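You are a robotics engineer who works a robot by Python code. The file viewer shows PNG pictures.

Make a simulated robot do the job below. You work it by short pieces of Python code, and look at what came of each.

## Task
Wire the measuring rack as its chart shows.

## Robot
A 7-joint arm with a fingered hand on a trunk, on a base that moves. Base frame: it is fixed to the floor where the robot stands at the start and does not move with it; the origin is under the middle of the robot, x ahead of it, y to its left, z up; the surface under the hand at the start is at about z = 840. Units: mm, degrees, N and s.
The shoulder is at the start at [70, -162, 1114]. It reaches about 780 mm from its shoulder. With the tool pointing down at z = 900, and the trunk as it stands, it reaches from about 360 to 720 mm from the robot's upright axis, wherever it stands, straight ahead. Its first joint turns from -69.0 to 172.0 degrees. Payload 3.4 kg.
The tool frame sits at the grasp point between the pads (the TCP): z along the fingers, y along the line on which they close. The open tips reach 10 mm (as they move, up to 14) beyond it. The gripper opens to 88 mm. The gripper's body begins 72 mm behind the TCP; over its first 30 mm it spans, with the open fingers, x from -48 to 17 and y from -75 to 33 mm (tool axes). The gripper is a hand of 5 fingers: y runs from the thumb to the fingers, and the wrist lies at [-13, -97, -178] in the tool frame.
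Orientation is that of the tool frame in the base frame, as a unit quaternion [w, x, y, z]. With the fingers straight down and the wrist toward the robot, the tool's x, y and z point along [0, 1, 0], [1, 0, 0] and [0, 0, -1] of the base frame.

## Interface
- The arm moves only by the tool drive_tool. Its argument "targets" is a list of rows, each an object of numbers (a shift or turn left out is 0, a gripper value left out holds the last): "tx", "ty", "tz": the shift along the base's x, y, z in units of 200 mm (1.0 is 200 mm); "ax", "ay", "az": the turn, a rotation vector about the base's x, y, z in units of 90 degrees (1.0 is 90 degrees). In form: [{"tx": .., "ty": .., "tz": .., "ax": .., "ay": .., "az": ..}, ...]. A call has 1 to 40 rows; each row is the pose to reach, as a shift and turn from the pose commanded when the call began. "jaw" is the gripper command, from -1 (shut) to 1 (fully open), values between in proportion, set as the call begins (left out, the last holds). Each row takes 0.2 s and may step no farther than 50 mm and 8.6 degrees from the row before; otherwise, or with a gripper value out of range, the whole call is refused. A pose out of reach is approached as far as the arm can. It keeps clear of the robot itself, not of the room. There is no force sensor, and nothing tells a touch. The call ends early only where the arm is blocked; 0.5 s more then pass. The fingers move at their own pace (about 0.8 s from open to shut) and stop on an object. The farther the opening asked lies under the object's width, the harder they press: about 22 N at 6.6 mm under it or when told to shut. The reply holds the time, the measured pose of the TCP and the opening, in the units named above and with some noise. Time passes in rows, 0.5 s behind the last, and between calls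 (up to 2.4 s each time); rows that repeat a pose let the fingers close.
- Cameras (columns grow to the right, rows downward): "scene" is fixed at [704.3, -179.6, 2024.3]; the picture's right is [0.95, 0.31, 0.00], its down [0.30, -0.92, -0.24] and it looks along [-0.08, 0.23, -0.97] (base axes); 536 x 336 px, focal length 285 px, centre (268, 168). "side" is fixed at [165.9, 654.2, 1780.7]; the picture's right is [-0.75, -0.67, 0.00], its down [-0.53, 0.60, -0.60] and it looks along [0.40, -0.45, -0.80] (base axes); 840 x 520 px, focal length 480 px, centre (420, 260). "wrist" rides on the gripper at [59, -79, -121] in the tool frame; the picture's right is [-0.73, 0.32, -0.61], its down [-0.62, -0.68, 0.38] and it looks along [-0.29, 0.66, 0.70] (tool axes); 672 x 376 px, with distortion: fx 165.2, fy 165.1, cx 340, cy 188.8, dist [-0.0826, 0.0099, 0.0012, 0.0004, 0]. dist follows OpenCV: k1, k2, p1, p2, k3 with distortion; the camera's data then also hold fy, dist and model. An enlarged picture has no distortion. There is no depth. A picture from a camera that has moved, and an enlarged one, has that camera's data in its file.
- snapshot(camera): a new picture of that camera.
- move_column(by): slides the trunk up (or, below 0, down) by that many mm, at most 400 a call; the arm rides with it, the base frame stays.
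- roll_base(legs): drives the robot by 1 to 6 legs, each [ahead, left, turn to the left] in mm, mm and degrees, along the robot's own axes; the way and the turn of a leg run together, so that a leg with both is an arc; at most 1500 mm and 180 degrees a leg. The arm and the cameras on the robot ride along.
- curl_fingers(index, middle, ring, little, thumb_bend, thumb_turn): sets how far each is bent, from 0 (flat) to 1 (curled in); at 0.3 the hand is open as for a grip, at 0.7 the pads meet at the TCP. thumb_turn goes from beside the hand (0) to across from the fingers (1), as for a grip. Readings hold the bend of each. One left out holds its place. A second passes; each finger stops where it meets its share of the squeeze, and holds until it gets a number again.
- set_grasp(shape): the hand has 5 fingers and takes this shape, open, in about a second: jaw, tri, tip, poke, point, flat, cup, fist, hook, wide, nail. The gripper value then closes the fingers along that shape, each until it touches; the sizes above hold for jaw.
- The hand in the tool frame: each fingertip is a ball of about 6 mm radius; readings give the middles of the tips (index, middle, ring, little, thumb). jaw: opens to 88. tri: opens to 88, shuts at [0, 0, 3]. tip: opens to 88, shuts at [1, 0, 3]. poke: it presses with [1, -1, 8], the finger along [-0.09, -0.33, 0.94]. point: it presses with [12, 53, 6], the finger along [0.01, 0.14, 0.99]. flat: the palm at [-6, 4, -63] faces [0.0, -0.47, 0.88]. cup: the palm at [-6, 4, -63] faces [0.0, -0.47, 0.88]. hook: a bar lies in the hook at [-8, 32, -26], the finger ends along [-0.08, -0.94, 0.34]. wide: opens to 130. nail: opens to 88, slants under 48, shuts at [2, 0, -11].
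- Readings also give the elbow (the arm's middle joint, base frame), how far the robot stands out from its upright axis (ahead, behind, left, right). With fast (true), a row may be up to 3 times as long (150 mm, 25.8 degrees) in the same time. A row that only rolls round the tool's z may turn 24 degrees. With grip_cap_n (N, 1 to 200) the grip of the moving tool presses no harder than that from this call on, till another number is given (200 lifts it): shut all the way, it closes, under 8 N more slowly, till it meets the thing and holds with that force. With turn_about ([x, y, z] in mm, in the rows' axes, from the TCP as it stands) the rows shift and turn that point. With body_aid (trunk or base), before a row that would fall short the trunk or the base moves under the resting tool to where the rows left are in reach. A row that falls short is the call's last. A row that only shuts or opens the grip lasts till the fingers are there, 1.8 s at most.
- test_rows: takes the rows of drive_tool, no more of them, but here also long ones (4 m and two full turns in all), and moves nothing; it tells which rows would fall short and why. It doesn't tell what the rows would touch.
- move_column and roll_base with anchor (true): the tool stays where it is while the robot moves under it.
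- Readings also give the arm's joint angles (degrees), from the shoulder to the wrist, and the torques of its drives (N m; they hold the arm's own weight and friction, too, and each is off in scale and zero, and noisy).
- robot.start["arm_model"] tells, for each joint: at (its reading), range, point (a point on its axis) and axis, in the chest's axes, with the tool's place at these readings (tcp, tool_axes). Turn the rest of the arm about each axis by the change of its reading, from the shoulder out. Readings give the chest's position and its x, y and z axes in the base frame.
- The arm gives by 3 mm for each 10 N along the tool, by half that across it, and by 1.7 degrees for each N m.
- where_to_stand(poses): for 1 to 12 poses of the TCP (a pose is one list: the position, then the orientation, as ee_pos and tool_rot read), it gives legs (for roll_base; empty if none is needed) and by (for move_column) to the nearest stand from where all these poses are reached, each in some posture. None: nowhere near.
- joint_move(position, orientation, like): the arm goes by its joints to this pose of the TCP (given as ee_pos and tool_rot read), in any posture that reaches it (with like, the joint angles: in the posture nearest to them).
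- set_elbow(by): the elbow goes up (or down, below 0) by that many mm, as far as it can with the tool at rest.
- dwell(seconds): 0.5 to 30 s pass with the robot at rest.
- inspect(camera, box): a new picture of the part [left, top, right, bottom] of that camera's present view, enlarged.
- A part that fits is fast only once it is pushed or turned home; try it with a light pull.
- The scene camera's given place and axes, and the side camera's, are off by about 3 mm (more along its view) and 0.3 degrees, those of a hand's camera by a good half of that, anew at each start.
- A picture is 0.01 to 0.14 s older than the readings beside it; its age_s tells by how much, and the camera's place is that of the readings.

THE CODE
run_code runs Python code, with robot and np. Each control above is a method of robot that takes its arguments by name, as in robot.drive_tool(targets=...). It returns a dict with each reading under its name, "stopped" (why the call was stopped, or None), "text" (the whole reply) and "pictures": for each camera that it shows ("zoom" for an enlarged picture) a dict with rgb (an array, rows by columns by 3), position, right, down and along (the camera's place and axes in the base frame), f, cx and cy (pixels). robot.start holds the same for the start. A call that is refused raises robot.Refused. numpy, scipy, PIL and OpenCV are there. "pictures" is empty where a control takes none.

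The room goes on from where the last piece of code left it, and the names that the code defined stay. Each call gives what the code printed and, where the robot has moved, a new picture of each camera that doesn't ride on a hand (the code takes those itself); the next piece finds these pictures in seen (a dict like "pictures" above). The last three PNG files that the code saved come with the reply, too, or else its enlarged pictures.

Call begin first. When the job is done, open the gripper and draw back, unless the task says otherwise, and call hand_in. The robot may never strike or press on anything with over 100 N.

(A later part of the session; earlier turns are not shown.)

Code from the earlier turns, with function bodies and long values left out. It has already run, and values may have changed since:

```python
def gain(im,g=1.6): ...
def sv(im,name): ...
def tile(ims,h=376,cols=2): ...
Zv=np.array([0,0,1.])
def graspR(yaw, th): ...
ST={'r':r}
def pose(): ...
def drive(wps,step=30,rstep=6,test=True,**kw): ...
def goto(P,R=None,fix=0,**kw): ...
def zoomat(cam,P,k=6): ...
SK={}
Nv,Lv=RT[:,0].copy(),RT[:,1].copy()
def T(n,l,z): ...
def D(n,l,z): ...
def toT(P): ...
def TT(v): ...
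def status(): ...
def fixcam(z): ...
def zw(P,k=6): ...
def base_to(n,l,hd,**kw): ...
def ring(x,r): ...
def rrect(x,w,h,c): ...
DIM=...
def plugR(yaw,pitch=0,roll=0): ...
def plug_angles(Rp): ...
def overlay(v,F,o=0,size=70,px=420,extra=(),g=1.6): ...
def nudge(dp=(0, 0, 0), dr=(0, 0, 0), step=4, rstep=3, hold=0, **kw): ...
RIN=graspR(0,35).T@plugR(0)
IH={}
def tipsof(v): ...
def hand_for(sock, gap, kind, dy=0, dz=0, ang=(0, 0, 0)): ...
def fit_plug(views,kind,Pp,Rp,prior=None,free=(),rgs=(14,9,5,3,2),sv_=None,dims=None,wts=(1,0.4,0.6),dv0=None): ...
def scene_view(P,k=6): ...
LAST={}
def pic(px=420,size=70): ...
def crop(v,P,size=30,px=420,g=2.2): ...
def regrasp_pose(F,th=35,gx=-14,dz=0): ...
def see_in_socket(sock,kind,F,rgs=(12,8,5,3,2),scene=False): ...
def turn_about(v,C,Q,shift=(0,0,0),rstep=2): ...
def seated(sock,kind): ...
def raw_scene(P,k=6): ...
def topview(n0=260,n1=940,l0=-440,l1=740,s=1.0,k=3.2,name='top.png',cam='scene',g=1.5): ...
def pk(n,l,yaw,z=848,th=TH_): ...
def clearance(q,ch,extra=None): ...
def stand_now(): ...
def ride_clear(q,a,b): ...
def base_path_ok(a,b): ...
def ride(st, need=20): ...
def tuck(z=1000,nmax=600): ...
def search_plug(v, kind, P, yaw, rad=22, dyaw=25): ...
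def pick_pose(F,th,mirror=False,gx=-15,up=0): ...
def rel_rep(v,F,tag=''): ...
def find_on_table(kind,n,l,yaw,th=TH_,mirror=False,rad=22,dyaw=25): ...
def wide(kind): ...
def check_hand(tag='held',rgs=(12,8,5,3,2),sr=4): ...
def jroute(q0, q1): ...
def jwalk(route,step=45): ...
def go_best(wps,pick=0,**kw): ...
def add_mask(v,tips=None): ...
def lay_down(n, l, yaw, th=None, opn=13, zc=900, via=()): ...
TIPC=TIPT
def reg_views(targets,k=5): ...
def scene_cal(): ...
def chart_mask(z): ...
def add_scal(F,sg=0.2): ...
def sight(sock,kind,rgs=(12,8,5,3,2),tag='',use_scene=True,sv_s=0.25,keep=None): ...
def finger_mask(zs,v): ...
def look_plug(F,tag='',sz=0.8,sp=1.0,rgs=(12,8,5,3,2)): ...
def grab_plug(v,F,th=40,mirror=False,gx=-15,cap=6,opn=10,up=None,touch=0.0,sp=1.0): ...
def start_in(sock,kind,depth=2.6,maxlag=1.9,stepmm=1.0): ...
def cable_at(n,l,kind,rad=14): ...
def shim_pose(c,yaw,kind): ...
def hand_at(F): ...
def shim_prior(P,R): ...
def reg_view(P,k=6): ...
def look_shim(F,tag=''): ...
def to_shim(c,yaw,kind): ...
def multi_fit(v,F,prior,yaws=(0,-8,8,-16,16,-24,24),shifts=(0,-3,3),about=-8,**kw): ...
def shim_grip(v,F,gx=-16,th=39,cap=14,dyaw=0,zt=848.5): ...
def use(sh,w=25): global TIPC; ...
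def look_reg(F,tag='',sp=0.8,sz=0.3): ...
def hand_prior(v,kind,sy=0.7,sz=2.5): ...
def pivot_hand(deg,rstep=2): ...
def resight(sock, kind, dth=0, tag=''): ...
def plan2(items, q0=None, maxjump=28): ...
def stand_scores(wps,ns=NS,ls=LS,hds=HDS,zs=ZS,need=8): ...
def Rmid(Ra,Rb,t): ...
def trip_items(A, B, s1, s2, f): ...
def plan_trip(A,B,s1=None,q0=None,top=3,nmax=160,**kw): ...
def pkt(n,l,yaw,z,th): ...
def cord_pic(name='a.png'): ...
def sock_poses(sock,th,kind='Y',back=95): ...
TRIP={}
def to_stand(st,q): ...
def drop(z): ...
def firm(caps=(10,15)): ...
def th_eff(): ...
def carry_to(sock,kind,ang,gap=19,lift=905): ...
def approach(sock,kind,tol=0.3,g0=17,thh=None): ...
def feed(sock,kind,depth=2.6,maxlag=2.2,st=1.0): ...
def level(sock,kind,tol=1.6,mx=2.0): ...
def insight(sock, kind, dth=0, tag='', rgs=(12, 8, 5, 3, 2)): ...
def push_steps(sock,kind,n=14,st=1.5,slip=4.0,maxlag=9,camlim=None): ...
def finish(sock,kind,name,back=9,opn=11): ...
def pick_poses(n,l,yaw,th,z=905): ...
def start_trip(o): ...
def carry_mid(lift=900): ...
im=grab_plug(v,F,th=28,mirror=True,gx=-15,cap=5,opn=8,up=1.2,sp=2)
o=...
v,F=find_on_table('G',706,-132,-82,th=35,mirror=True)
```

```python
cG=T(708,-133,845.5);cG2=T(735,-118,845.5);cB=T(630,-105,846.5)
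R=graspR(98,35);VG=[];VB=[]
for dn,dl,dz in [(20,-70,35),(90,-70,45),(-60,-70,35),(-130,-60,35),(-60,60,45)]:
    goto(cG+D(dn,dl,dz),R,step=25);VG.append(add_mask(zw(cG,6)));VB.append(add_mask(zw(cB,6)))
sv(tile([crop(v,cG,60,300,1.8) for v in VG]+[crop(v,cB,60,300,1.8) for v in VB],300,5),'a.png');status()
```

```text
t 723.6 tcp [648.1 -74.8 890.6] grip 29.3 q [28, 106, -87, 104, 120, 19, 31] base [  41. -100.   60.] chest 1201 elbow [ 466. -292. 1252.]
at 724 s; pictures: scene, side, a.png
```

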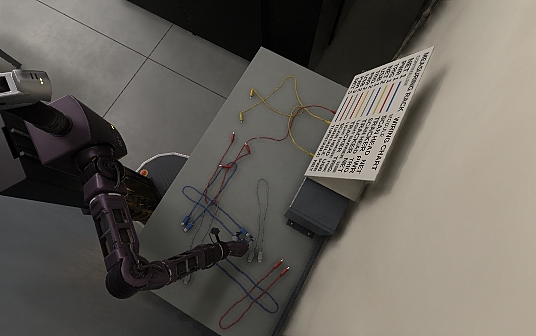

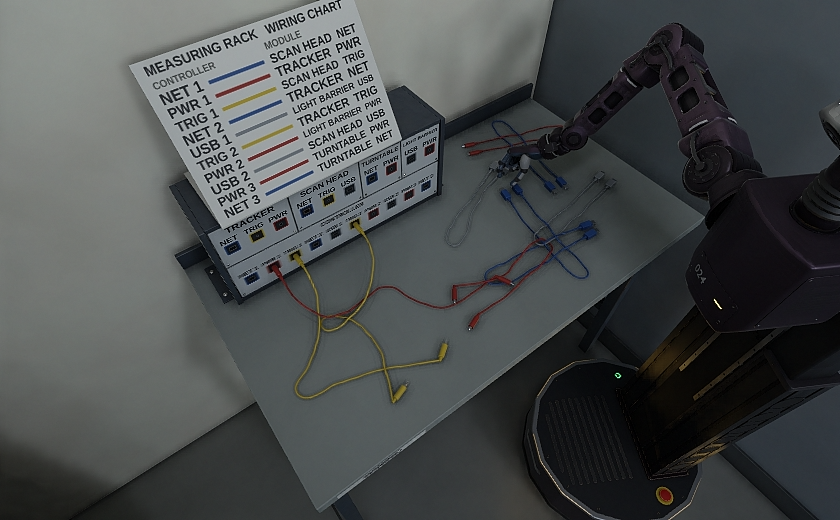

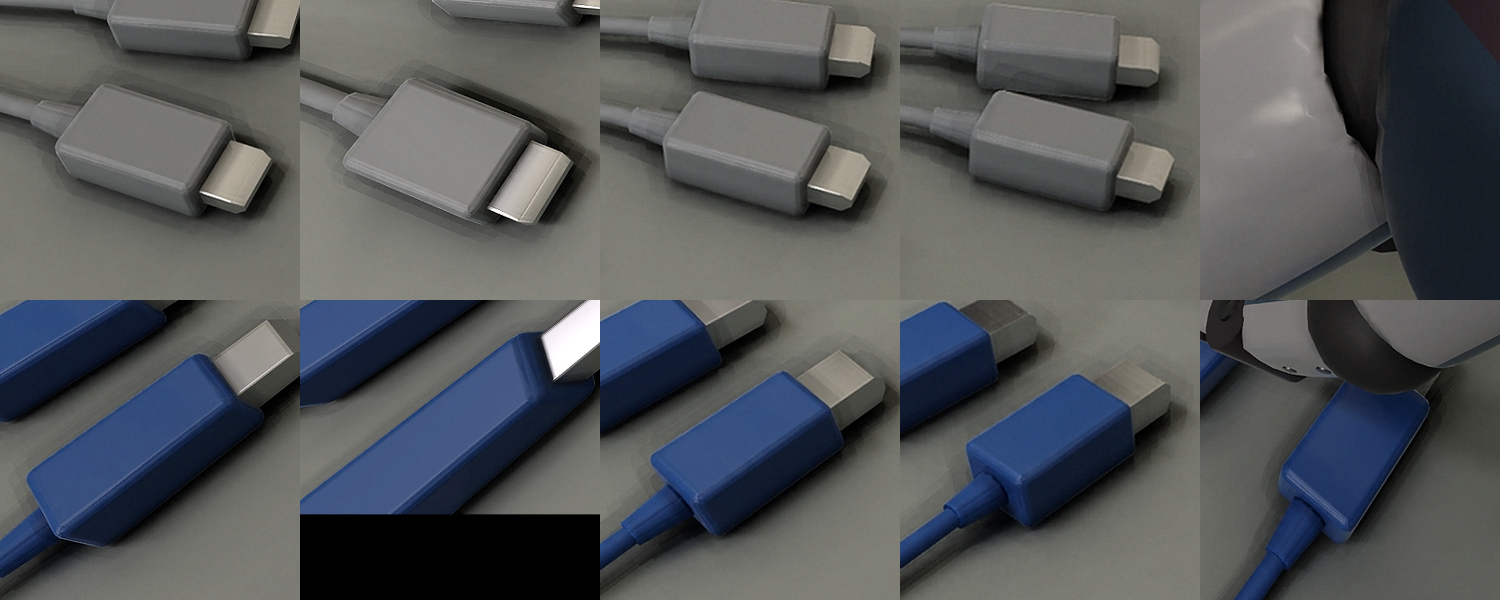

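```python
def parts(kind,d):
    L=d['L']
    rel_=np.vstack([ring(-L,d['r1']),ring(-L-d['rl'],d['r2'])])
    if kind in 'YR':
        r,f,fb=d['r'],d['f'],d['fb']
        body=np.vstack([ring(0,r-f),ring(-.3*f,r-.3*f),ring(-f,r),ring(-L+fb,r),ring(-L+.3*fb,r-.3*fb),ring(-L,r-fb)])
        pin=np.vstack([ring(0,d['pr']),ring(d['pl']-2.0,d['pr']),ring(d['pl']-0.6,d['pr']*0.8),ring(d['pl'],d['pr']*0.45)])
    else:
        w_,h,c,f=d['w'],d['h'],d['c'],d['f']
        c2=max(c-f,0.05);c3=max(c-.3*f,0.05);k=d.get('k',1.0);kl=d.get('kl',1.5)
        body=np.vstack([rrect(0,w_-2*f,h-2*f,c2),rrect(-.3*f,w_-.6*f,h-.6*f,c3),rrect(-f,w_,h,c),rrect(-L+f,w_,h,c),rrect(-L+.3*f,w_-.6*f,h-.6*f,c3),rrect(-L,w_-2*f,h-2*f,c2)])
        pin=np.vstack([rrect(0,d['pw'],d['ph'],0.2),rrect(d['pl']-kl,d['pw'],d['ph'],0.2),rrect(d['pl'],d['pw']-2*k,d['ph']-2*k,0.2)])
    return [body,rel_,pin]
def flat(P,R): return [np.degrees(R[2,0])/0.15,np.degrees(R[2,1])/0.15,(P[2]-846)/2]
def dimfit(kind,views,c,yaw,d):
    P=c+plugR(yaw)[:,0]*15;Rp=plugR(yaw);dv=None
    G=fit_plug(views,kind,P,Rp,prior=flat,sv_=0.6,rgs=(14,9,6),dims=d)
    for k in range(3): G=fit_plug(views,kind,G['P'],G['R'],prior=flat,sv_=0.6,rgs=(6,4,3,2),dims=G['d'],dv0=G['dv'],free=('L','w','h','c','pw','ph','pl','k','rl','r1','r2'),wts=(1,0.6,1))
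    print({k:round(float(x),2) for k,x in G['d'].items()},G['info'],toT(G['P']).round(1),plug_angles(G['R']).round(1),G['dv'].round(1).tolist());return G
vg=VG[:4];vb=[VB[0],VB[2],VB[3]]
Gg=dimfit('G',vg,cG,-81,dict(DIM['G'],h=12,w=17,k=1.0,kl=1.5,c=1.2,f=1.2))
Gb=dimfit('B',vb,cB,-7,dict(DIM['B'],h=14,w=16,k=1.0,kl=1.5,c=1.2,f=1.2))
sv(tile([overlay(v,Gg,o,size=62,px=450) for v,o in zip(vg,Gg['dv'])][1:]+[overlay(v,Gb,o,size=70,px=450) for v,o in zip(vb,Gb['dv'])],450,3),'a.png')
```

```text
{'L': 29.24, 'w': 16.99, 'h': 11.97, 'c': 2.24, 'f': 1.2, 'pw': 11.94, 'ph': 4.79, 'pl': 8.9, 'rl': 10.65, 'r1': 3.91, 'r2': 2.64, 'k': 0.76, 'kl': 1.5} [(151, 158, 0.17), (204, 212, 0.06), (128, 142, 0.18), (129, 146, 0.34)] [ 710.5 -147.3  845.6] [-80.2  -0.1  -0.1] [[0.1, -0.1, 0.4], [0.2, 0.1, -0.1], [-0.2, 0.2, -0.5], [-0.0, -0.3, 0.2]]
{'L': 29.12, 'w': 17.58, 'h': 14.78, 'c': 3.35, 'f': 1.2, 'pw': 13.35, 'ph': 6.04, 'pl': 13.31, 'rl': 11.01, 'r1': 3.87, 'r2': 2.57, 'k': 1.51, 'kl': 1.5} [(236, 329, 0.07), (141, 202, 0.14), (103, 157, 0.17)] [ 644.9 -107.8  846.7] [-10.6  -0.1   0. ] [[0.3, 0.2, 0.2], [-0.6, 0.0, -0.1], [0.3, -0.2, 0.0]]
at 724 s; pictures: a.png
```

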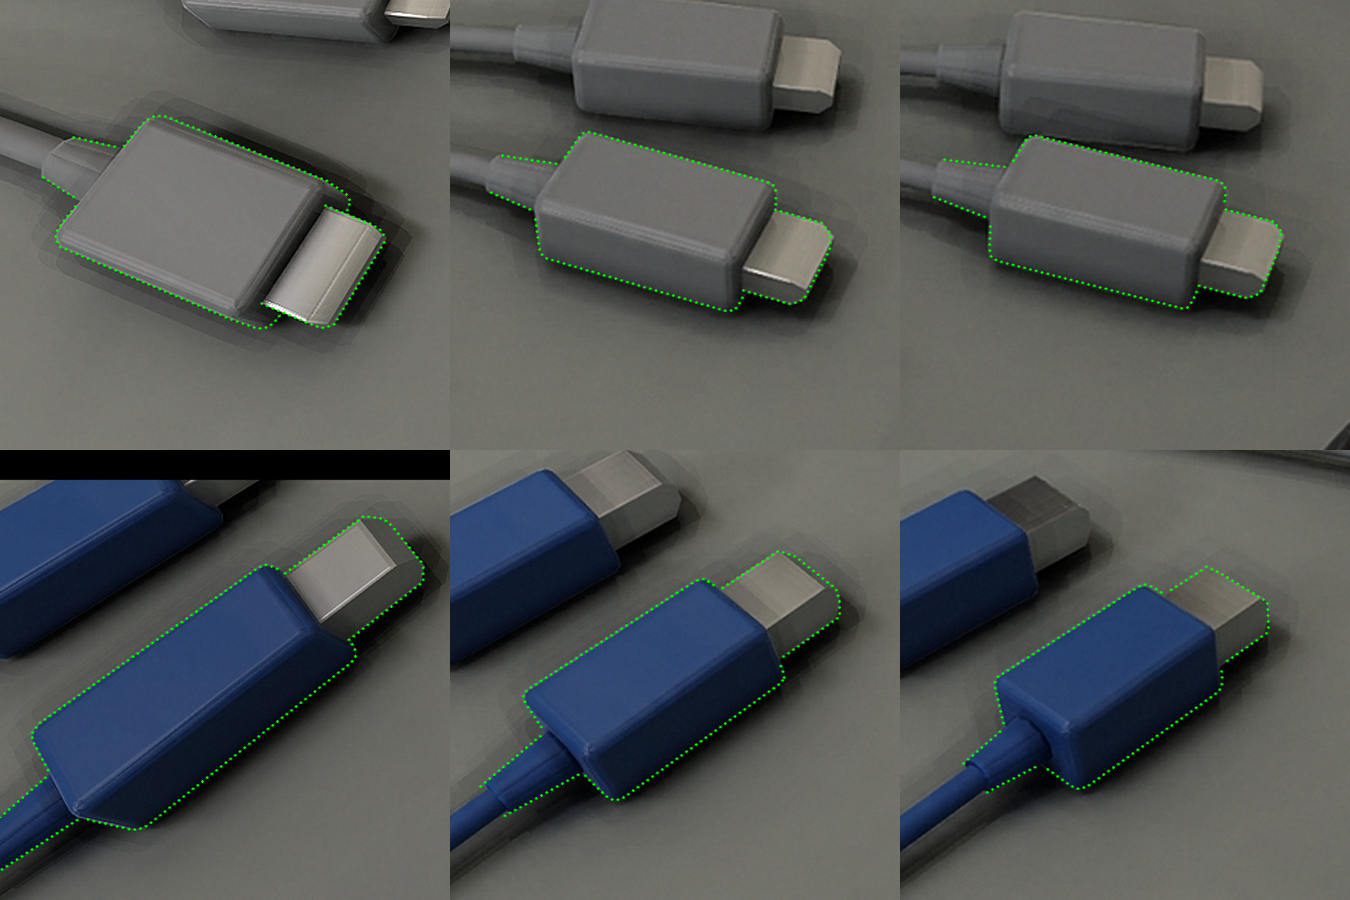

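```python
goto(cG+D(-20,-120,70),R,step=25)
def dimfit2(kind,views,G0,d,svs,free):
    G=fit_plug(views,kind,G0['P'],G0['R'],prior=flat,sv_=svs,rgs=(12,8,6),dims=d)
    for k in range(3): G=fit_plug(views,kind,G['P'],G['R'],prior=flat,sv_=svs,rgs=(5,3,2),dims=G['d'],dv0=G['dv'],free=free,wts=(1,0.6,1))
    print({k:round(float(x),2) for k,x in G['d'].items()},G['info'],toT(G['P']).round(1),plug_angles(G['R']).round(1),G['dv'].round(1).tolist());return G
vb2=[VB[0],VB[2],VB[3],VB[1],scene_view(cB),fixcam(zoomat('side',cB,6))]
Gb=dimfit2('B',vb2,Gb,dict(L=30,w=16.7,h=14,c=2,f=2,pw=11.7,ph=8,pl=13,rl=10.6,r1=3.9,r2=2.6,k=1.0,kl=1.8),[.6,.6,.6,.8,3,5],('L','w','h','pw','ph','pl','k','kl','f'))
Gg=dimfit2('G',vg,Gg,dict(L=30,w=17,h=12,c=2,f=2,pw=12,ph=4.5,pl=9,rl=10.6,r1=3.9,r2=2.6,k=1.0,kl=1.8),0.6,('L','w','h','pw','ph','pl','k','kl','f'))
sv(tile([overlay(v,Gb,o,size=70,px=400) for v,o in zip(vb2,Gb['dv'])],400,3),'a.png')
```

```text
{'L': 29.46, 'w': 16.77, 'h': 14.38, 'c': 2.0, 'f': 1.68, 'pw': 12.0, 'ph': 6.92, 'pl': 13.05, 'rl': 10.6, 'r1': 3.9, 'r2': 2.6, 'k': 1.0, 'kl': 1.93} [(207, 327, 0.28), (127, 202, 0.24), (100, 157, 0.31), (285, 647, 0.23), (120, 122, 0.31), (9, 139, 0.26)] [ 645.1 -108.   846.7] [-10.7  -0.1  -0.1] [[0.2, -0.2, 0.6], [-0.5, 0.2, -0.5], [-0.0, 0.0, -0.1], [0.8, -0.3, 0.2], [-2.0, 2.3, -3.9], [-3.7, 2.0, -1.8]]
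{'L': 30.08, 'w': 17.0, 'h': 11.66, 'c': 2.0, 'f': 1.89, 'pw': 11.96, 'ph': 4.78, 'pl': 8.51, 'rl': 10.6, 'r1': 3.9, 'r2': 2.6, 'k': 0.68, 'kl': 1.89} [(151, 157, 0.11), (202, 211, 0.03), (126, 144, 0.19), (130, 146, 0.35)] [ 710.6 -147.7  845.5] [-80.1  -0.2  -0. ] [[0.0, -0.1, 0.5], [0.1, 0.2, -0.1], [-0.2, 0.2, -0.6], [0.1, -0.4, 0.2]]
at 726 s; pictures: scene, side, a.png
```

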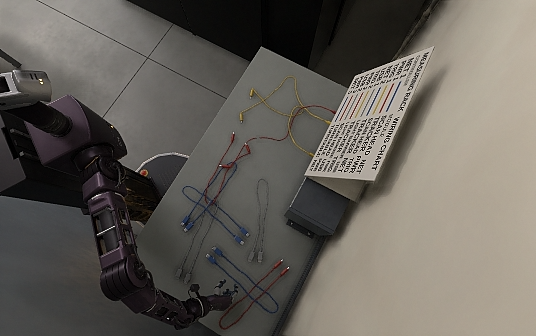

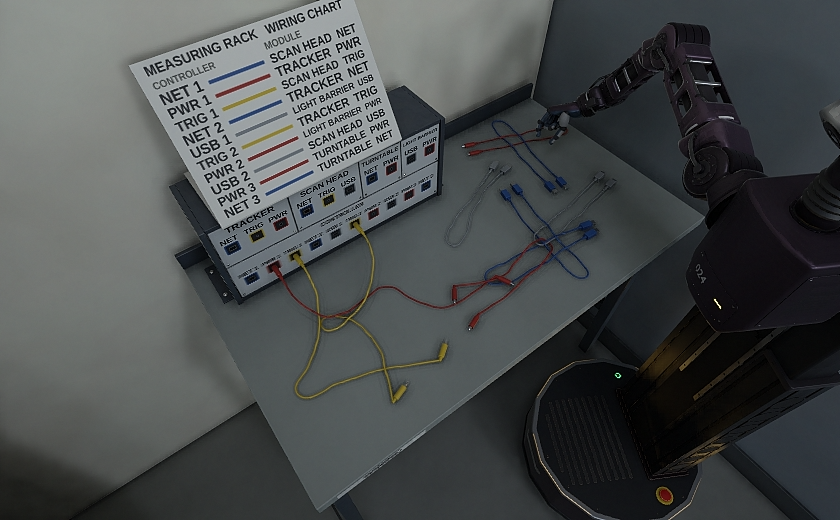

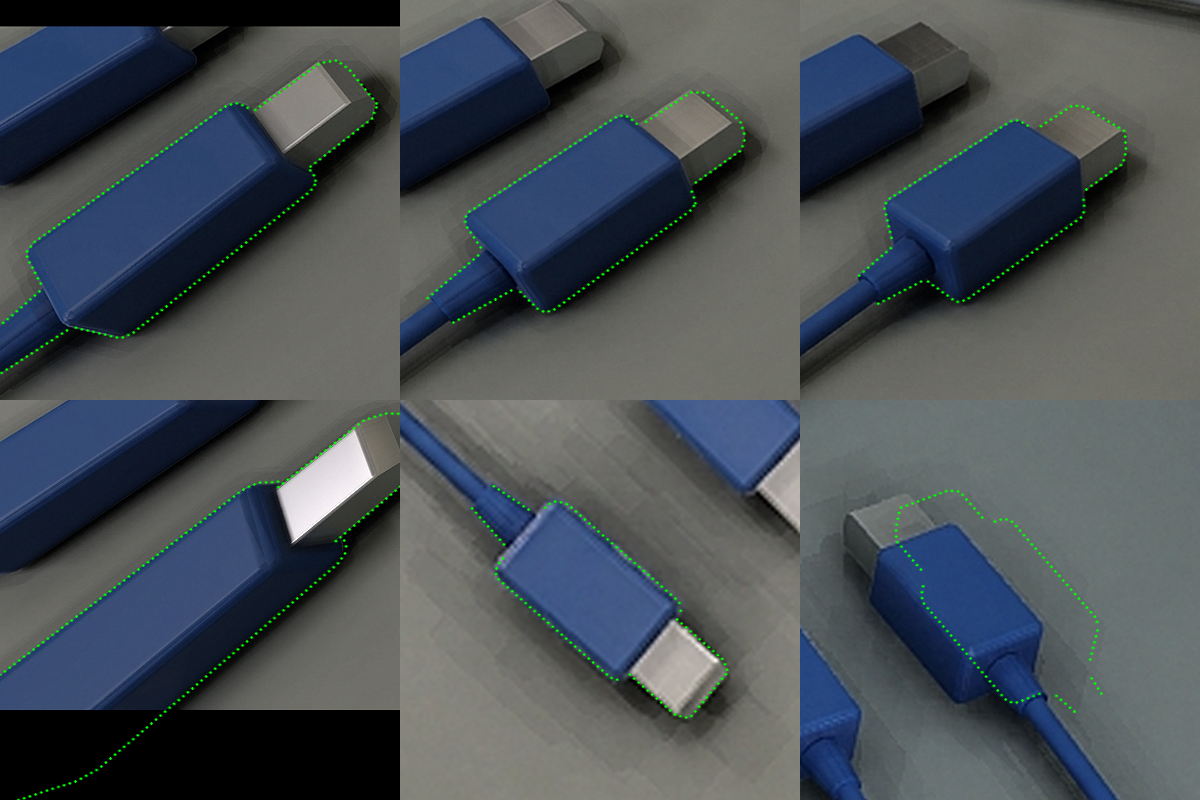

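```python
DIM['G']=dict(L=30,w=17,h=11.8,c=2,f=1.9,pw=12,ph=4.7,pl=8.7,rl=10.6,r1=3.9,r2=2.6,k=0.7,kl=1.9)
DIM['B']=dict(L=29.7,w=16.75,h=14.2,c=2,f=1.8,pw=11.8,ph=7.5,pl=13,rl=10.6,r1=3.9,r2=2.6,k=1.0,kl=1.9)
v,F=find_on_table('G',708,-133,-80,th=35,mirror=True)
im=grab_plug(v,F,th=35,mirror=True,gx=-13,cap=5,opn=6,up=3.0,sp=1.0)
print(ST['r']['fingertips']);sv(tile(im,420,3),'a.png');status()
```

```text
found 0.0 [ 709.77 -147.53  845.58] [-80.1  -0.6  -0.5] [(127, 157, 0.1)]
over axis from tips [13.3 -1.2 -7.1] plug [ 710.7 -147.1  845.4] [-80.3   0.2   0.1] dyaw -0.5 w 24.0 [(82, 151, 0.13)]
at axis from tips [12.8 -0.2 -3.6] plug [ 709.8 -146.9  845.8] [-80.2  -0.    0.1] dyaw 0.2 w 24.0 [(75, 151, 0.16)]
shut axis from tips [12.3  0.7 -3.4] plug [ 710.8 -146.3  845.9] [-78.7   0.3   0.2] dyaw 1.7 w 11.4 [(66, 153, 0.21)]
held axis from tips [12.3  0.6 -3.3] plug [ 710.5 -147.3  854.5] [-78.5   0.8   0.2] dyaw 2.0 w 11.3 [(65, 153, 0.22)]
[[0.9, 11.9, 3.9], [-7.5, -1.9, -48.1], [-21.3, -4.2, -53.8], [-31.3, -4.7, -57.5], [-0.3, -14.1, 2.6]]
t 734.9 tcp [ 708.6 -136.4  860.8] grip 11.3 q [23, 98, -90, 78, 70, 27, 84] base [  41. -100.   60.] chest 1201 elbow [ 478. -280. 1213.]
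at 735 s; pictures: scene, side, a.png
```

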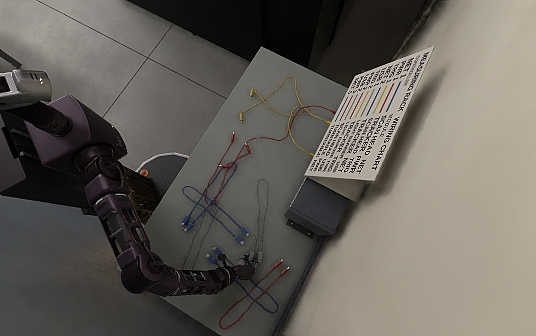

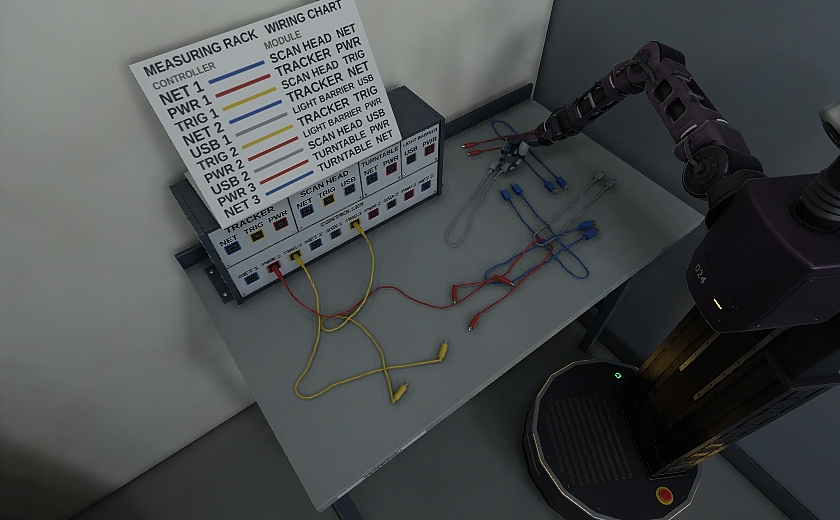

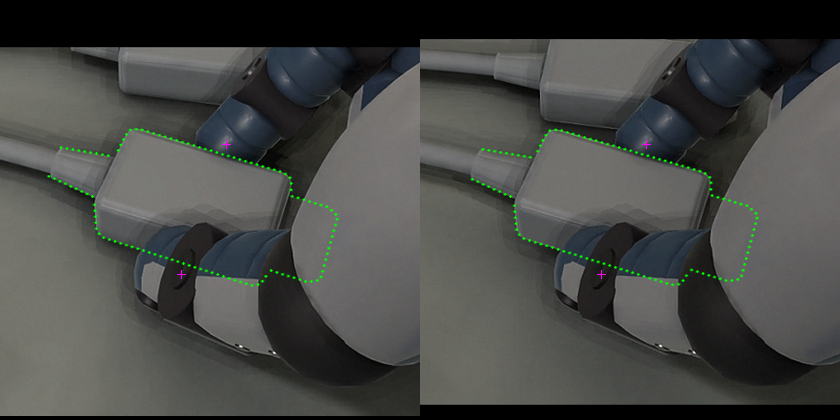

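```python
im=[firm((10,15))];print(ST['r']['fingertips']);carry_mid(895)
v,F=check_hand('mid');im.append(overlay(v,F))
lay_down(555,215,135,th=35,opn=10,zc=880);nudge([0,0,60],step=20)
sv(tile(im,300,3),'a.png');status()
topview(400,800,-200,500,s=0.8,k=4,name='b.png')
```

```text
cap10 axis from tips [12.   0.7 -2.9] plug [ 710.7 -147.   854.6] [-77.8   0.2  -0.4] dyaw 2.7 w 11.4 [(64, 153, 0.21)]
cap15 axis from tips [11.4  1.3 -2.4] plug [ 711.9 -145.9  854.9] [-73.7  -0.7  -0.1] dyaw 6.8 w 9.9 [(64, 151, 0.2)]
[[2.8, 11.0, 3.9], [-7.2, -2.1, -49.5], [-21.3, -3.9, -55.6], [-30.5, -4.8, -58.8], [1.1, -11.5, 1.5]]
mid axis from tips [10.1  1.6 -2.9] plug [643.7  26.1 902. ] [-61.4  -0.6  -2.9] dyaw 2.1 w 9.9 [(65, 150, 0.14)]
t 753.0 tcp [555.7 214.5 955.3] grip 25.8 q [28, 67, -30, 100, 71, -44, 48] base [  41. -100.   60.] chest 1199 elbow [ 500. -185. 1093.]
at 753 s; pictures: scene, side, a.png, b.png
```

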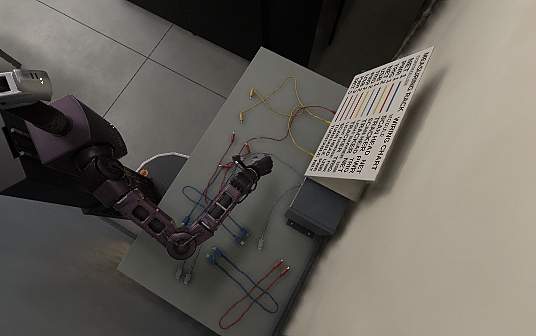

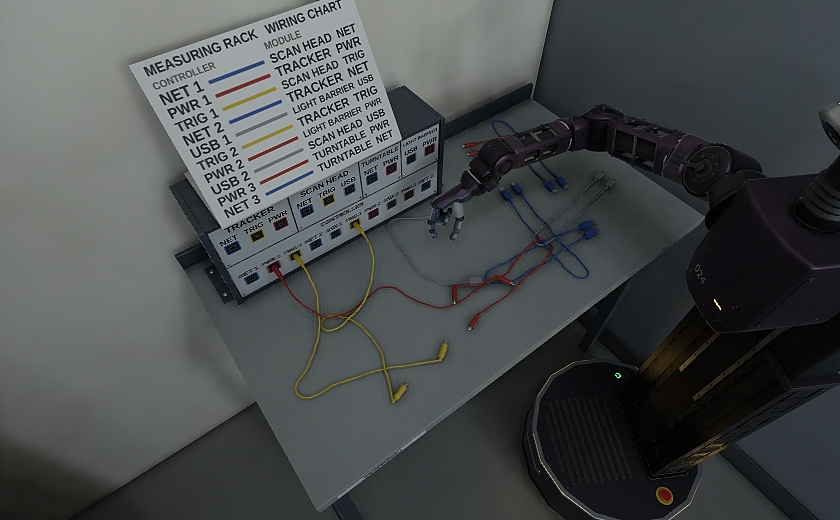

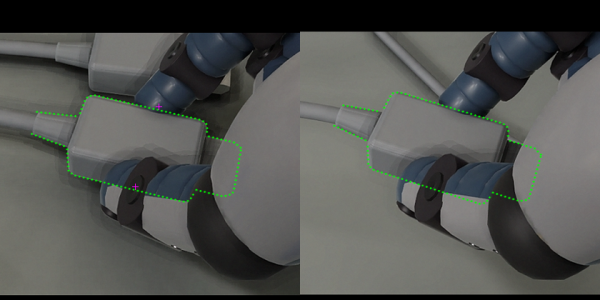

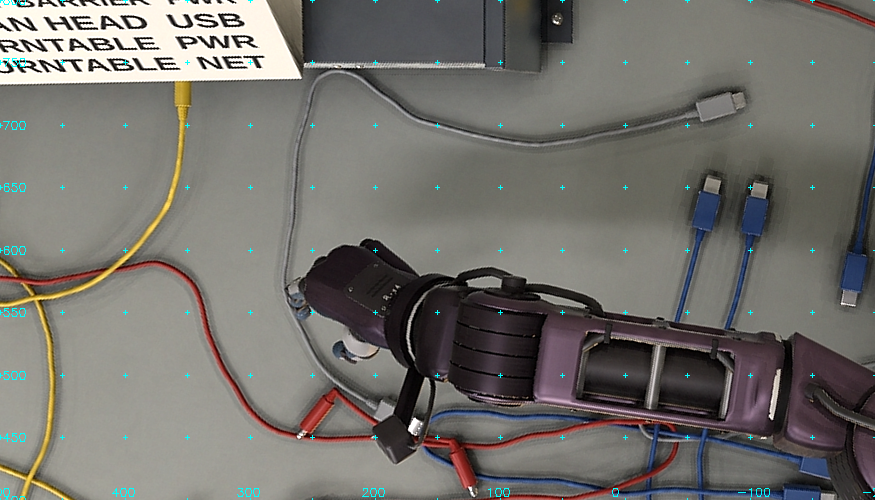

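```python
drive([pkt(520,150,110,930,30)],step=20)
c=T(470,185,845);v=zw(c,3);z=zoomat('side',c,6)
sv(tile([gain(v['rgb'],1.6),gain(z['rgb'],2)],420),'a.png')
drive([pkt(560,-20,100,980,30)],step=25)
topview(380,600,80,330,s=0.3,k=6,name='b.png')
```

```text
at 758 s; pictures: scene, side, a.png, b.png
```

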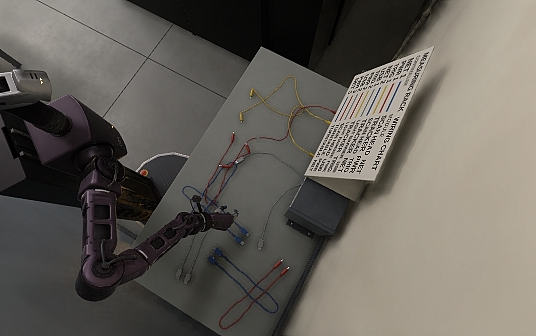

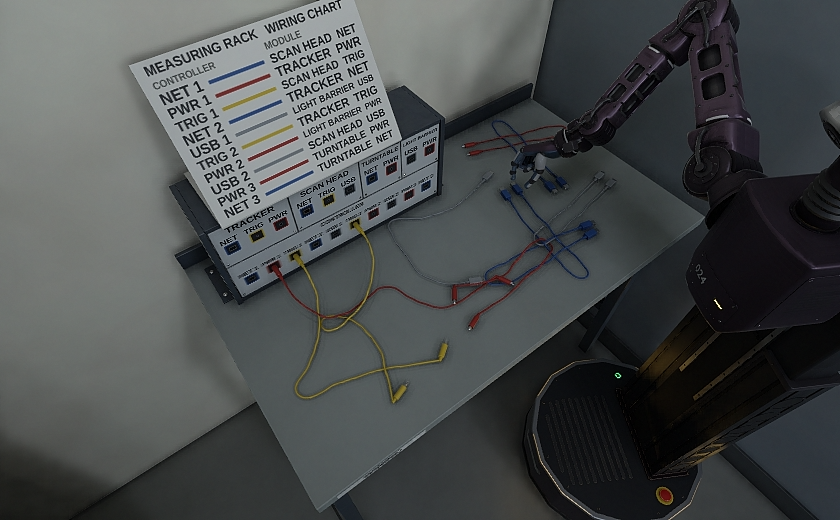

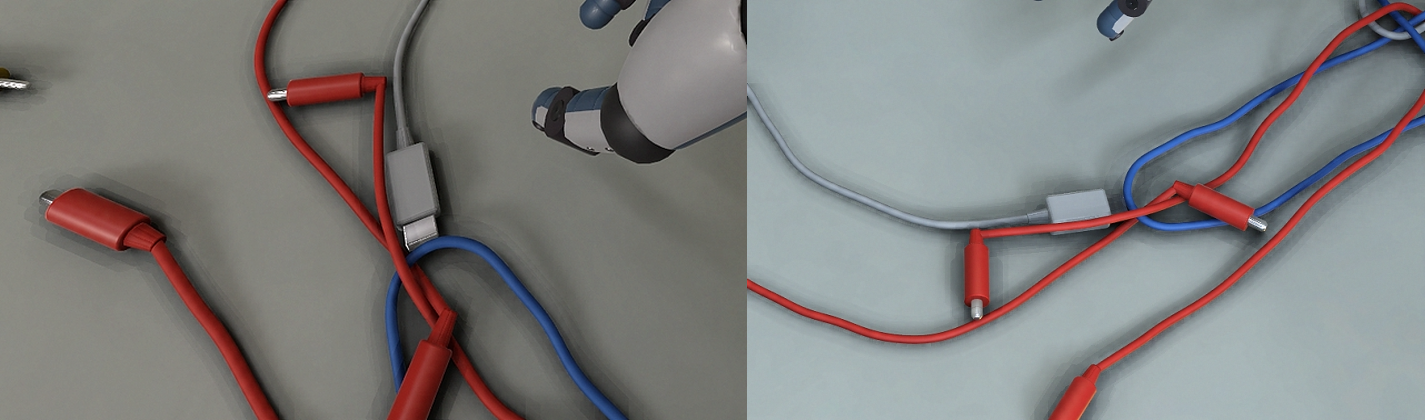

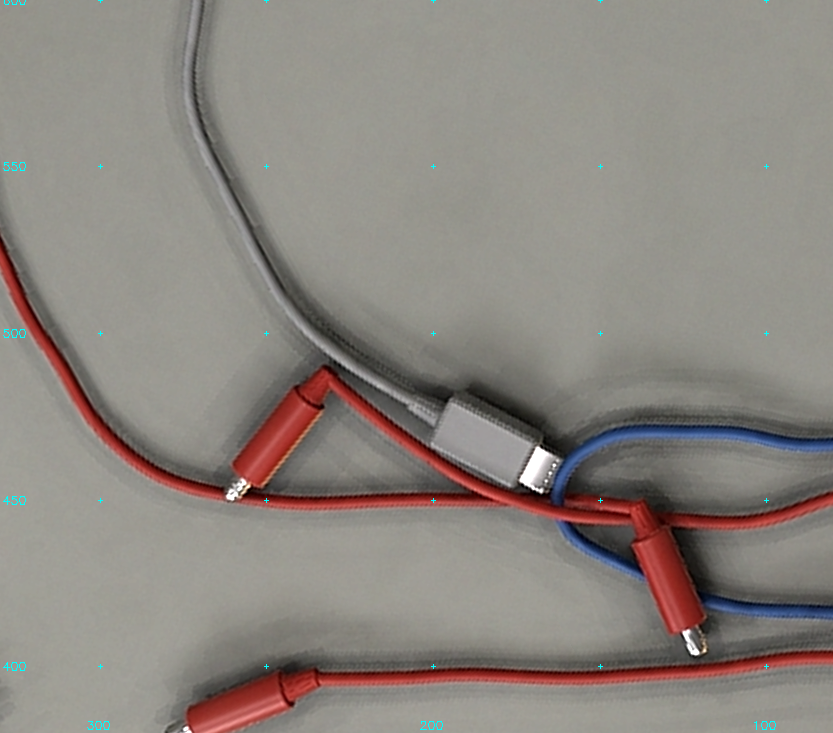

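```python
use('nail',22)
o=plan_trip(pick_poses(470,242,140,25),sock_poses('PWR2',25),nmax=100,zs=(1200,1260,1320,1380))
start_trip(o)
v,F=find_on_table('R',470,242,140,th=25)
sv(overlay(v,F,extra=tipsof(v),size=100),'a.png')
```

```text
24.8 [ -80   60   75 1380] [  40  300   75 1380] via [502. 142. 894.] [-32, 44, 33, 87, 82, -45, -7] [26, 24, 92, 47, -74, -48, 117]
23.8 [ -20  240   60 1380] [  40  420   60 1380] via [532. 172. 894.] [-42, 34, 42, 98, 87, -56, -24] [25, 21, 83, 49, -66, -43, 108]
21.6 [ -20 -100   90 1380] [  95  120   90 1380] via [505. 152. 894.] [-29, 41, 31, 91, 60, -42, 21] [39, 24, 111, 48, -104, -49, 132]
trip [ -80   60   75 1380] [  40  300   75 1380] 25
t 775.7 tcp [468.  245.3 973.3] grip 22.2 q [-33, 44, 33, 87, 82, -45, -7] base [-81.  62.  75.] chest 1381 elbow [ 287.  -62. 1191.]
found 0.81 [460.09 254.88 843.95] [141.   -0.8  -0.1] [(136, 145, 0.06)]
at 777 s; pictures: scene, side, a.png
```

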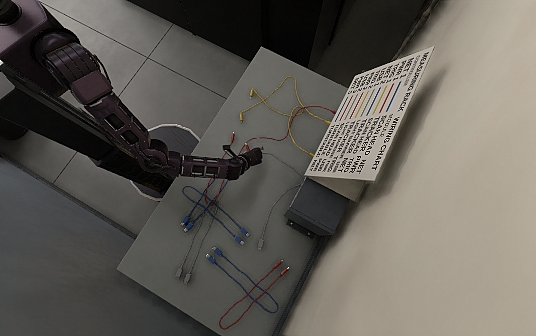

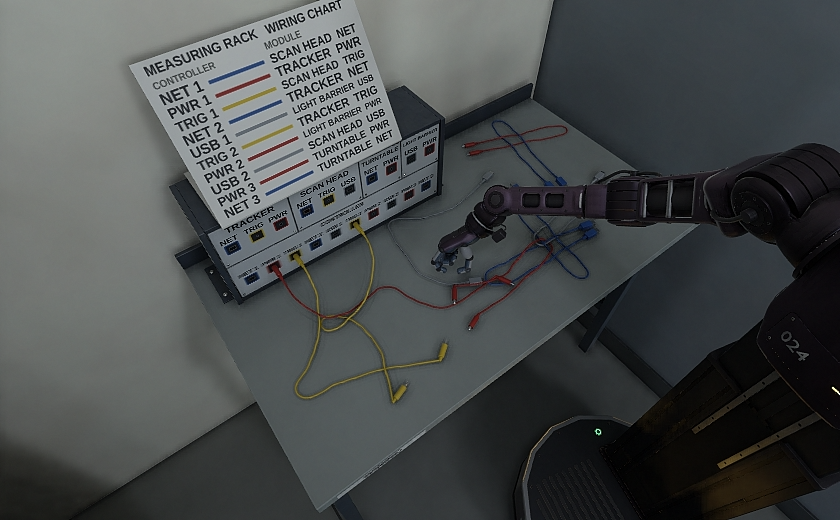

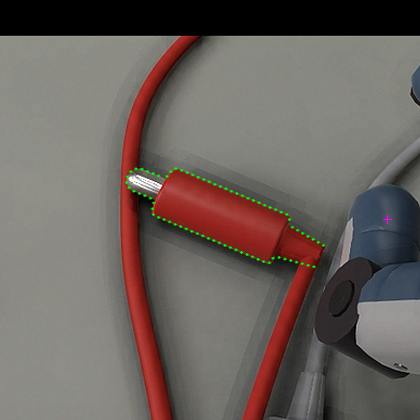

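```python
im=grab_plug(v,F,th=26,gx=-20,cap=5,opn=8,up=1.2,sp=1.5)
im.append(firm((14,)));sv(tile(im,400,3),'a.png');status();print(th_eff())
```

```text
over axis from tips [20.9  1.  -4.9] plug [459.8 254.7 845.1] [141.5   0.4  -0. ] dyaw 0.4 w 20.1 [(103, 140, 0.1)]
at axis from tips [19.2  0.1 -1.3] plug [459.  254.4 844.9] [141.5   0.5  -0. ] dyaw -0.1 w 20.1 [(96, 141, 0.12)]
shut axis from tips [19.2  0.2 -1.2] plug [458.5 253.6 844.7] [143.5   0.7  -0.1] dyaw 1.9 w 8.4 [(73, 140, 0.16)]
held axis from tips [19.3  0.2 -1.6] plug [457.7 254.1 855.3] [144.4  -0.7  -0.1] dyaw 2.8 w 8.3 [(74, 140, 0.25)]
cap14 axis from tips [19.6  0.2 -1.7] plug [457.5 254.7 855.5] [144.1   0.   -0.2] dyaw 2.6 w 7.0 [(76, 140, 0.19)]
t 784.9 tcp [471.1 246.7 845.3] grip 7.0 q [-9, 36, 26, 49, 92, -46, -45] base [-81.  62.  75.] chest 1381 elbow [ 272.   22. 1136.]
26.158755830726676
at 785 s; pictures: scene, side, a.png
```

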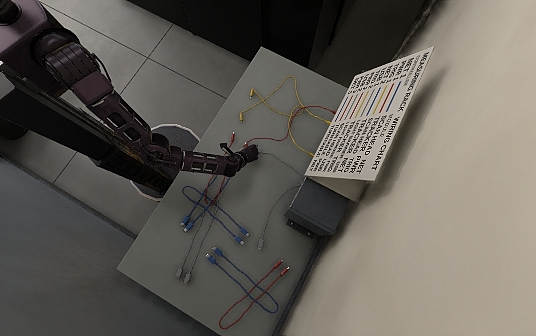

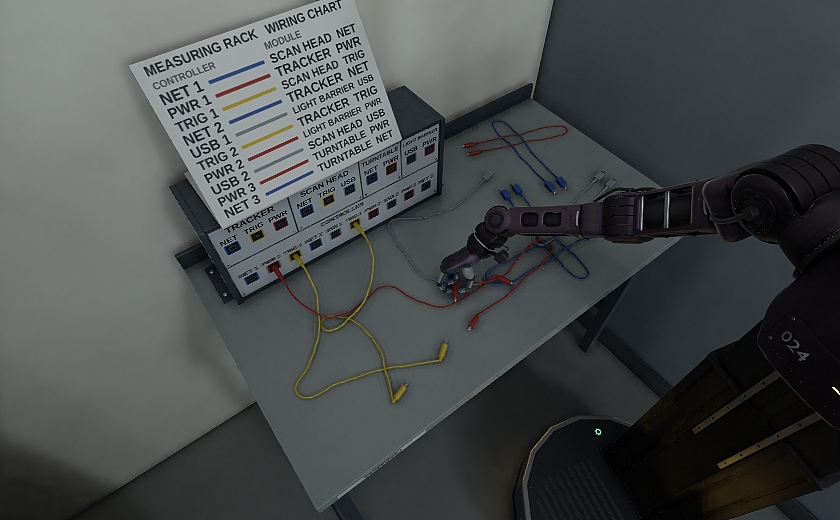

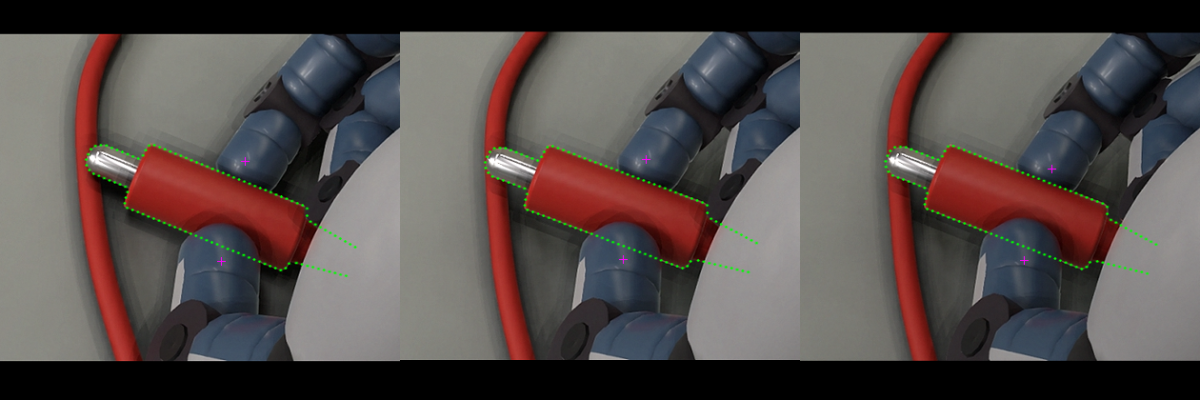

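```python
def carry(PB,RB,lift=905,K=None):
    p,Q=pose();up=max(0,lift-toT(p+Q@TIPC)[2])
    if up>2: drive([(p+Zv*up,Q)],step=10)
    A=p+Zv*up;a=np.array(stand_now()[:3]);s2=np.array(TRIP['s2'][:3],float);dd=s2-a;d=D(dd[0],dd[1],0)
    if np.linalg.norm(d)<15: drive([(PB,RB)],step=12,rstep=4);return
    K=K or int(np.ceil(np.linalg.norm(d)/130))
    for k in range(1,K+1):
        W=A+(PB-A)*k/K;Rk=Rmid(Q,RB,k/K);b=a+dd*k/K
        def bs():
            r=base_to(b[0],b[1],a[2])
            if r and r['stopped']: raise RuntimeError('base stopped')
        if dd[0]>=0 and toT(W-d/K)[1]>-330: drive([(W-d/K,Rk)],step=14,rstep=4);bs()
        else: bs();drive([(W,Rk)],step=14,rstep=4)
def carry_to(sock,kind,ang=(0,0,0),back=60,lift=905):
    P,R=hand_for(sock,back,kind,ang=ang);carry(P+Zv*4,R,lift)
    IH['a2'],IH['B2']=IH['a'],IH['B'];v,F=check_hand('carried',sr=8);IH['a2'],IH['B2']=IH['a'],IH['B']
    if F['info'][0][0]<25: sv(overlay(v,F),'a.png');raise RuntimeError('lost')
    return overlay(v,F)
im=carry_to('PWR2','R',(0,3,0));status();sv(im,'a.png')
topview(300,800,-200,500,s=0.8,k=4,name='b.png')
```

```text
carried axis from tips [19.6 -0.3 -2.9] plug [681.2 286.3 900.5] [ 4.2  4.9 -0.8] dyaw 6.9 w 6.1 [(82, 141, 0.17)]
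t 801.8 tcp [666.  283.3 891.5] grip 6.1 q [23, 9, 89, 72, -64, -56, 108] base [ 40. 300.  75.] chest 1380 elbow [ 317.  422. 1106.]
at 802 s; pictures: scene, side, a.png, b.png
```

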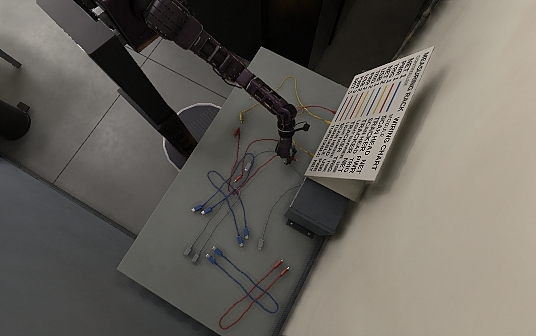

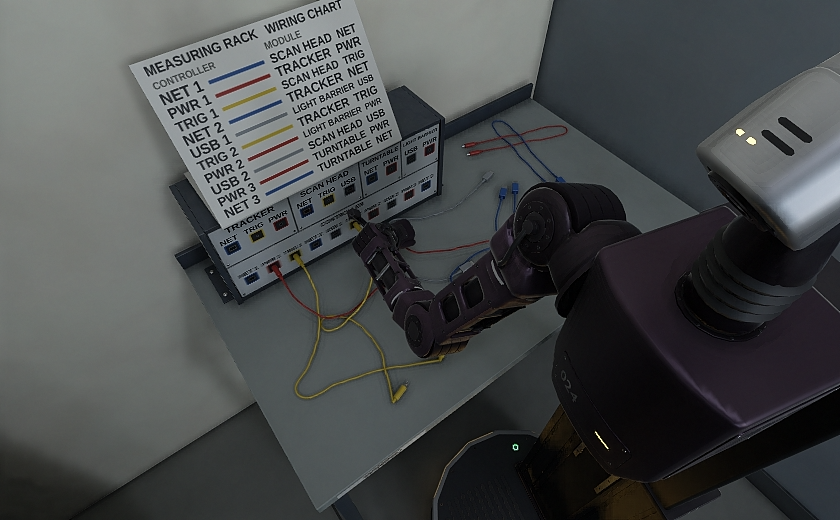

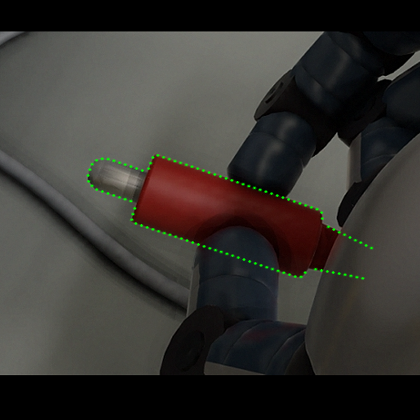

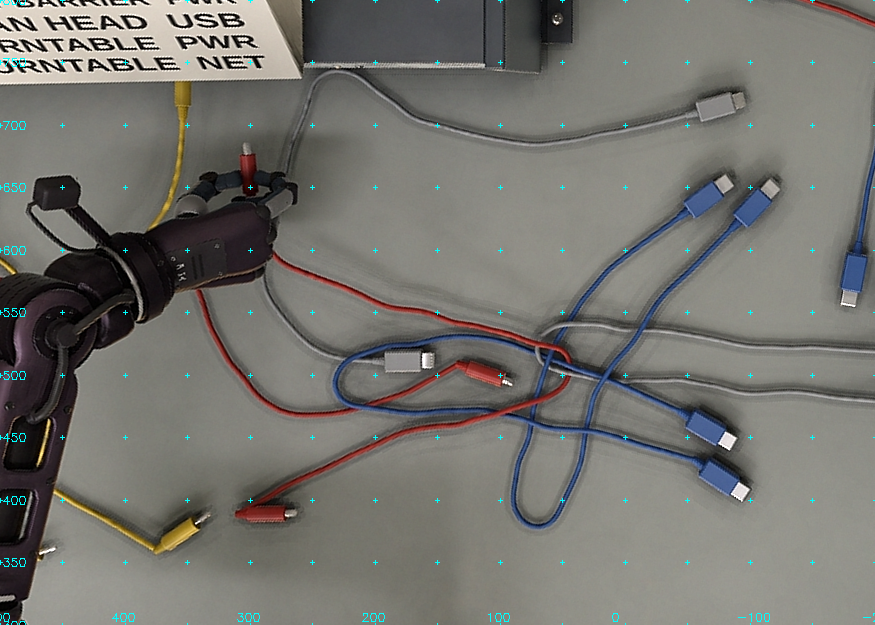

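```python
approach('PWR2','R',thh=31,tol=0.25);im=pic()
ims,lag=feed('PWR2','R',depth=2.4,maxlag=2.4);sv(tile(im+ims[-2:],400,3),'a.png');status()
```

```text
tip [-18.14  -1.68   2.88] ang [-1.3 11.2 -0.7] | hand [20.   1.8  1.9] [ 5.9 15.2 -0.8] w 6.7 | reg (24, 0.19) fit [(71, 137, 0.18), (38, 99, 0.5)] ds [-0.1  0.1  0. ] r 5.90
 tip [-16.23   0.14  -0.17] ang [ 0.1  9.7 -0.8] | hand [20.   1.8  2.1] [ 6.  15.8 -0.8] w 6.7 | reg (22, 0.23) fit [(71, 137, 0.23), (40, 101, 0.4)] ds [-0.1  0.1  0. ] r 5.91
 tip [-2.72 -0.89  0.57] ang [-0.3  9.2 -1.1] | hand [20.   1.7  2. ] [ 5.7 15.9 -0.7] w 6.7 | reg (17, 0.11) fit [(73, 137, 0.24)]
 tip [-3.42  0.39 -0.56] ang [ 0.1  9.  -0.6] | hand [20.   1.7  2.1] [ 5.6 16.  -0.7] w 6.7 | reg (15, 0.13) fit [(69, 137, 0.24)]
 tip [-2.07 -0.07  0.16] ang [-0.5  8.6 -0.8] | hand [20.   1.6  2. ] [ 5.4 16.1 -0.7] w 6.7 | reg (13, 0.11) fit [(76, 137, 0.2)]
cam n 725.7 th_eff 18.9
cmd 0.3 tip [-0.31 -0.38 -0.54] ang [-2.2  6.6 -0.7] | hand [19.9  1.3  1.6] [ 3.7 14.  -0.4] w 6.7 | reg (15, 0.19) fit [(64, 137, 0.23)]
cmd 1.3 tip [ 0.48 -0.14 -0.23] ang [-0.9  7.8 -0.9] | hand [19.9  1.4  1.6] [ 5.  15.3 -0.8] w 6.7 | reg (14, 0.18) fit [(61, 137, 0.27)]
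cmd 2.3 tip [ 0.66 -0.47 -0.7 ] ang [-1.3  6.5 -1. ] | hand [19.5  1.3  1.2] [ 4.5 14.  -0.8] w 6.1 | reg (11, 0.15) fit [(61, 138, 0.24)]
cmd 3.3 tip [1.21 0.34 0.65] ang [-1.4 10.5 -1.1] | hand [19.4  1.3  2.3] [ 4.3 18.  -0.8] w 5.0 | reg (13, 0.19) fit [(66, 140, 0.19)]
cmd 4.3 tip [1.5  0.3  0.62] ang [-0.4 11.6 -1.3] | hand [19.2  1.3  2.3] [ 5.3 19.1 -1.1] w 5.0 | reg (13, 0.19) fit [(55, 137, 0.22)]
t 810.9 tcp [724.4 280.1 887.1] grip 5.0 q [24, 26, 87, 45, -72, -57, 122] base [ 40. 300.  75.] chest 1380 elbow [ 397.  396. 1138.]
at 811 s; pictures: scene, side, a.png
```

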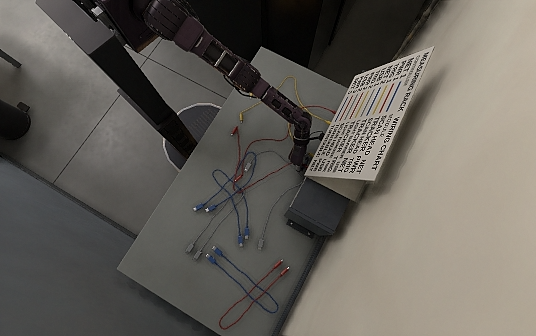

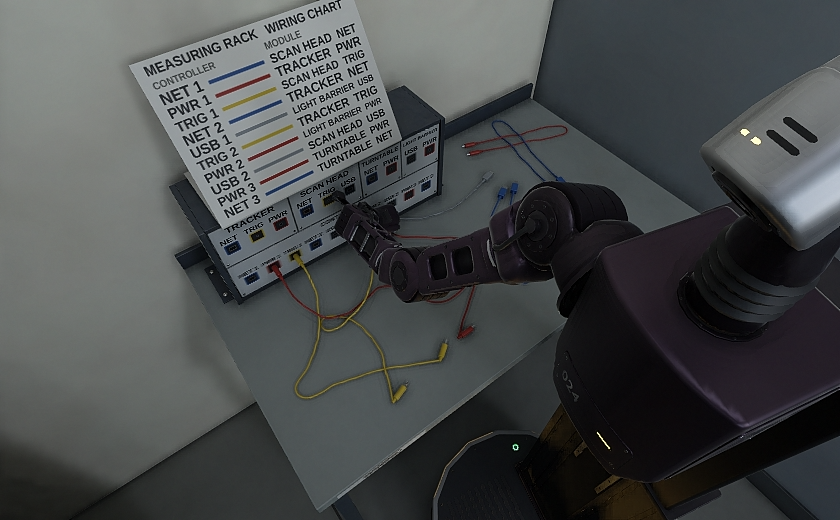

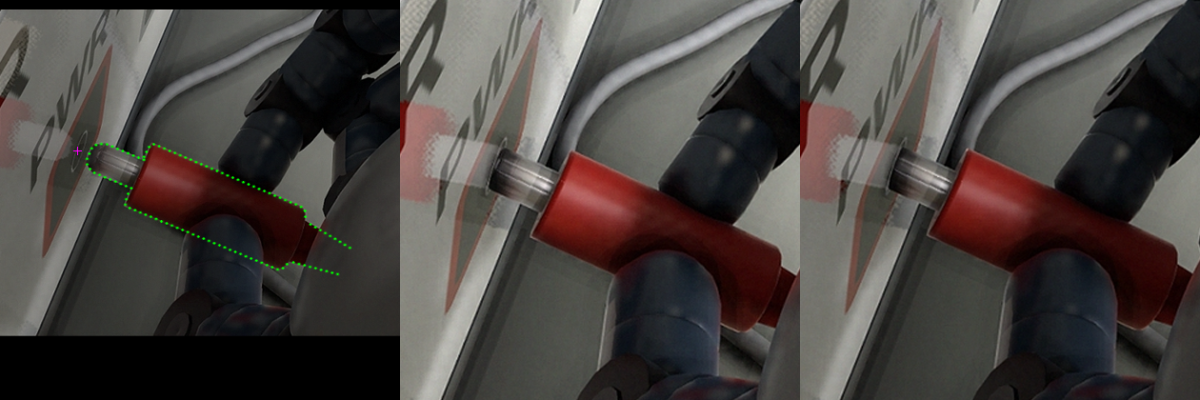

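```python
def level(sock,kind,tol=1.6,mx=2.0):
    ims=[]
    for k in range(9):
        an=LAST['ang'];arm=(RIN.T@(IH['a']-TIPC))[0]+DIM[kind]['pl']-LAST['tip'][0]
        dz=arm*np.sin(np.radians(an[1]));dl=arm*np.sin(np.radians(an[0]))
        if abs(an[1])<tol and abs(an[0])<tol+1: break
        s=min(1,mx/np.hypot(dz,dl));back=arm*(np.cos(np.radians(an[1]*(1-s)))-np.cos(np.radians(an[1])))
        nudge(D(-0.3*back,dl*s*0.6,dz*s),step=1);insight(sock,kind,dth=0.7*s*an[1],tag='level');ims.append(crop(LAST['v'],TT(SK[sock])-Nv*14,50))
        if LAST['F']['info'][0][0]<20 or np.abs(LAST['tip'][1:]).max()>2.2 or LAST['tip'][0]<0.6: print('off');break
    return ims
insight('PWR2','R')
ims=level('PWR2','R')
sv(tile(ims[-3:],400,3),'a.png')
```

```text
tip [1.6 0.1 0.3] ang [-0.7 11.1 -1.3] | hand [19.3  1.2  2.1] [ 5.  18.6 -1.1] w 5.0 | reg 13 fit (57, 137, 0.22) cam 730
level tip [1.9 0.  0.1] ang [-1.3  7.5 -1.2] | hand [19.6  1.1  1.2] [ 4.4 15.  -1. ] w 5.0 | reg 10 fit (59, 137, 0.23) cam 730
level tip [2.2 0.2 0.3] ang [-0.7  3.5 -1.2] | hand [19.6  1.4  0.2] [ 5.1 11.  -1.1] w 4.7 | reg 11 fit (62, 139, 0.21) cam 731
level tip [2.3 0.2 0.2] ang [-1.1 -0.3 -1.2] | hand [19.7  1.3 -1. ] [ 4.7  7.3 -1. ] w 5.2 | reg 12 fit (59, 140, 0.2) cam 731
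at 813 s; pictures: scene, side, a.png
```

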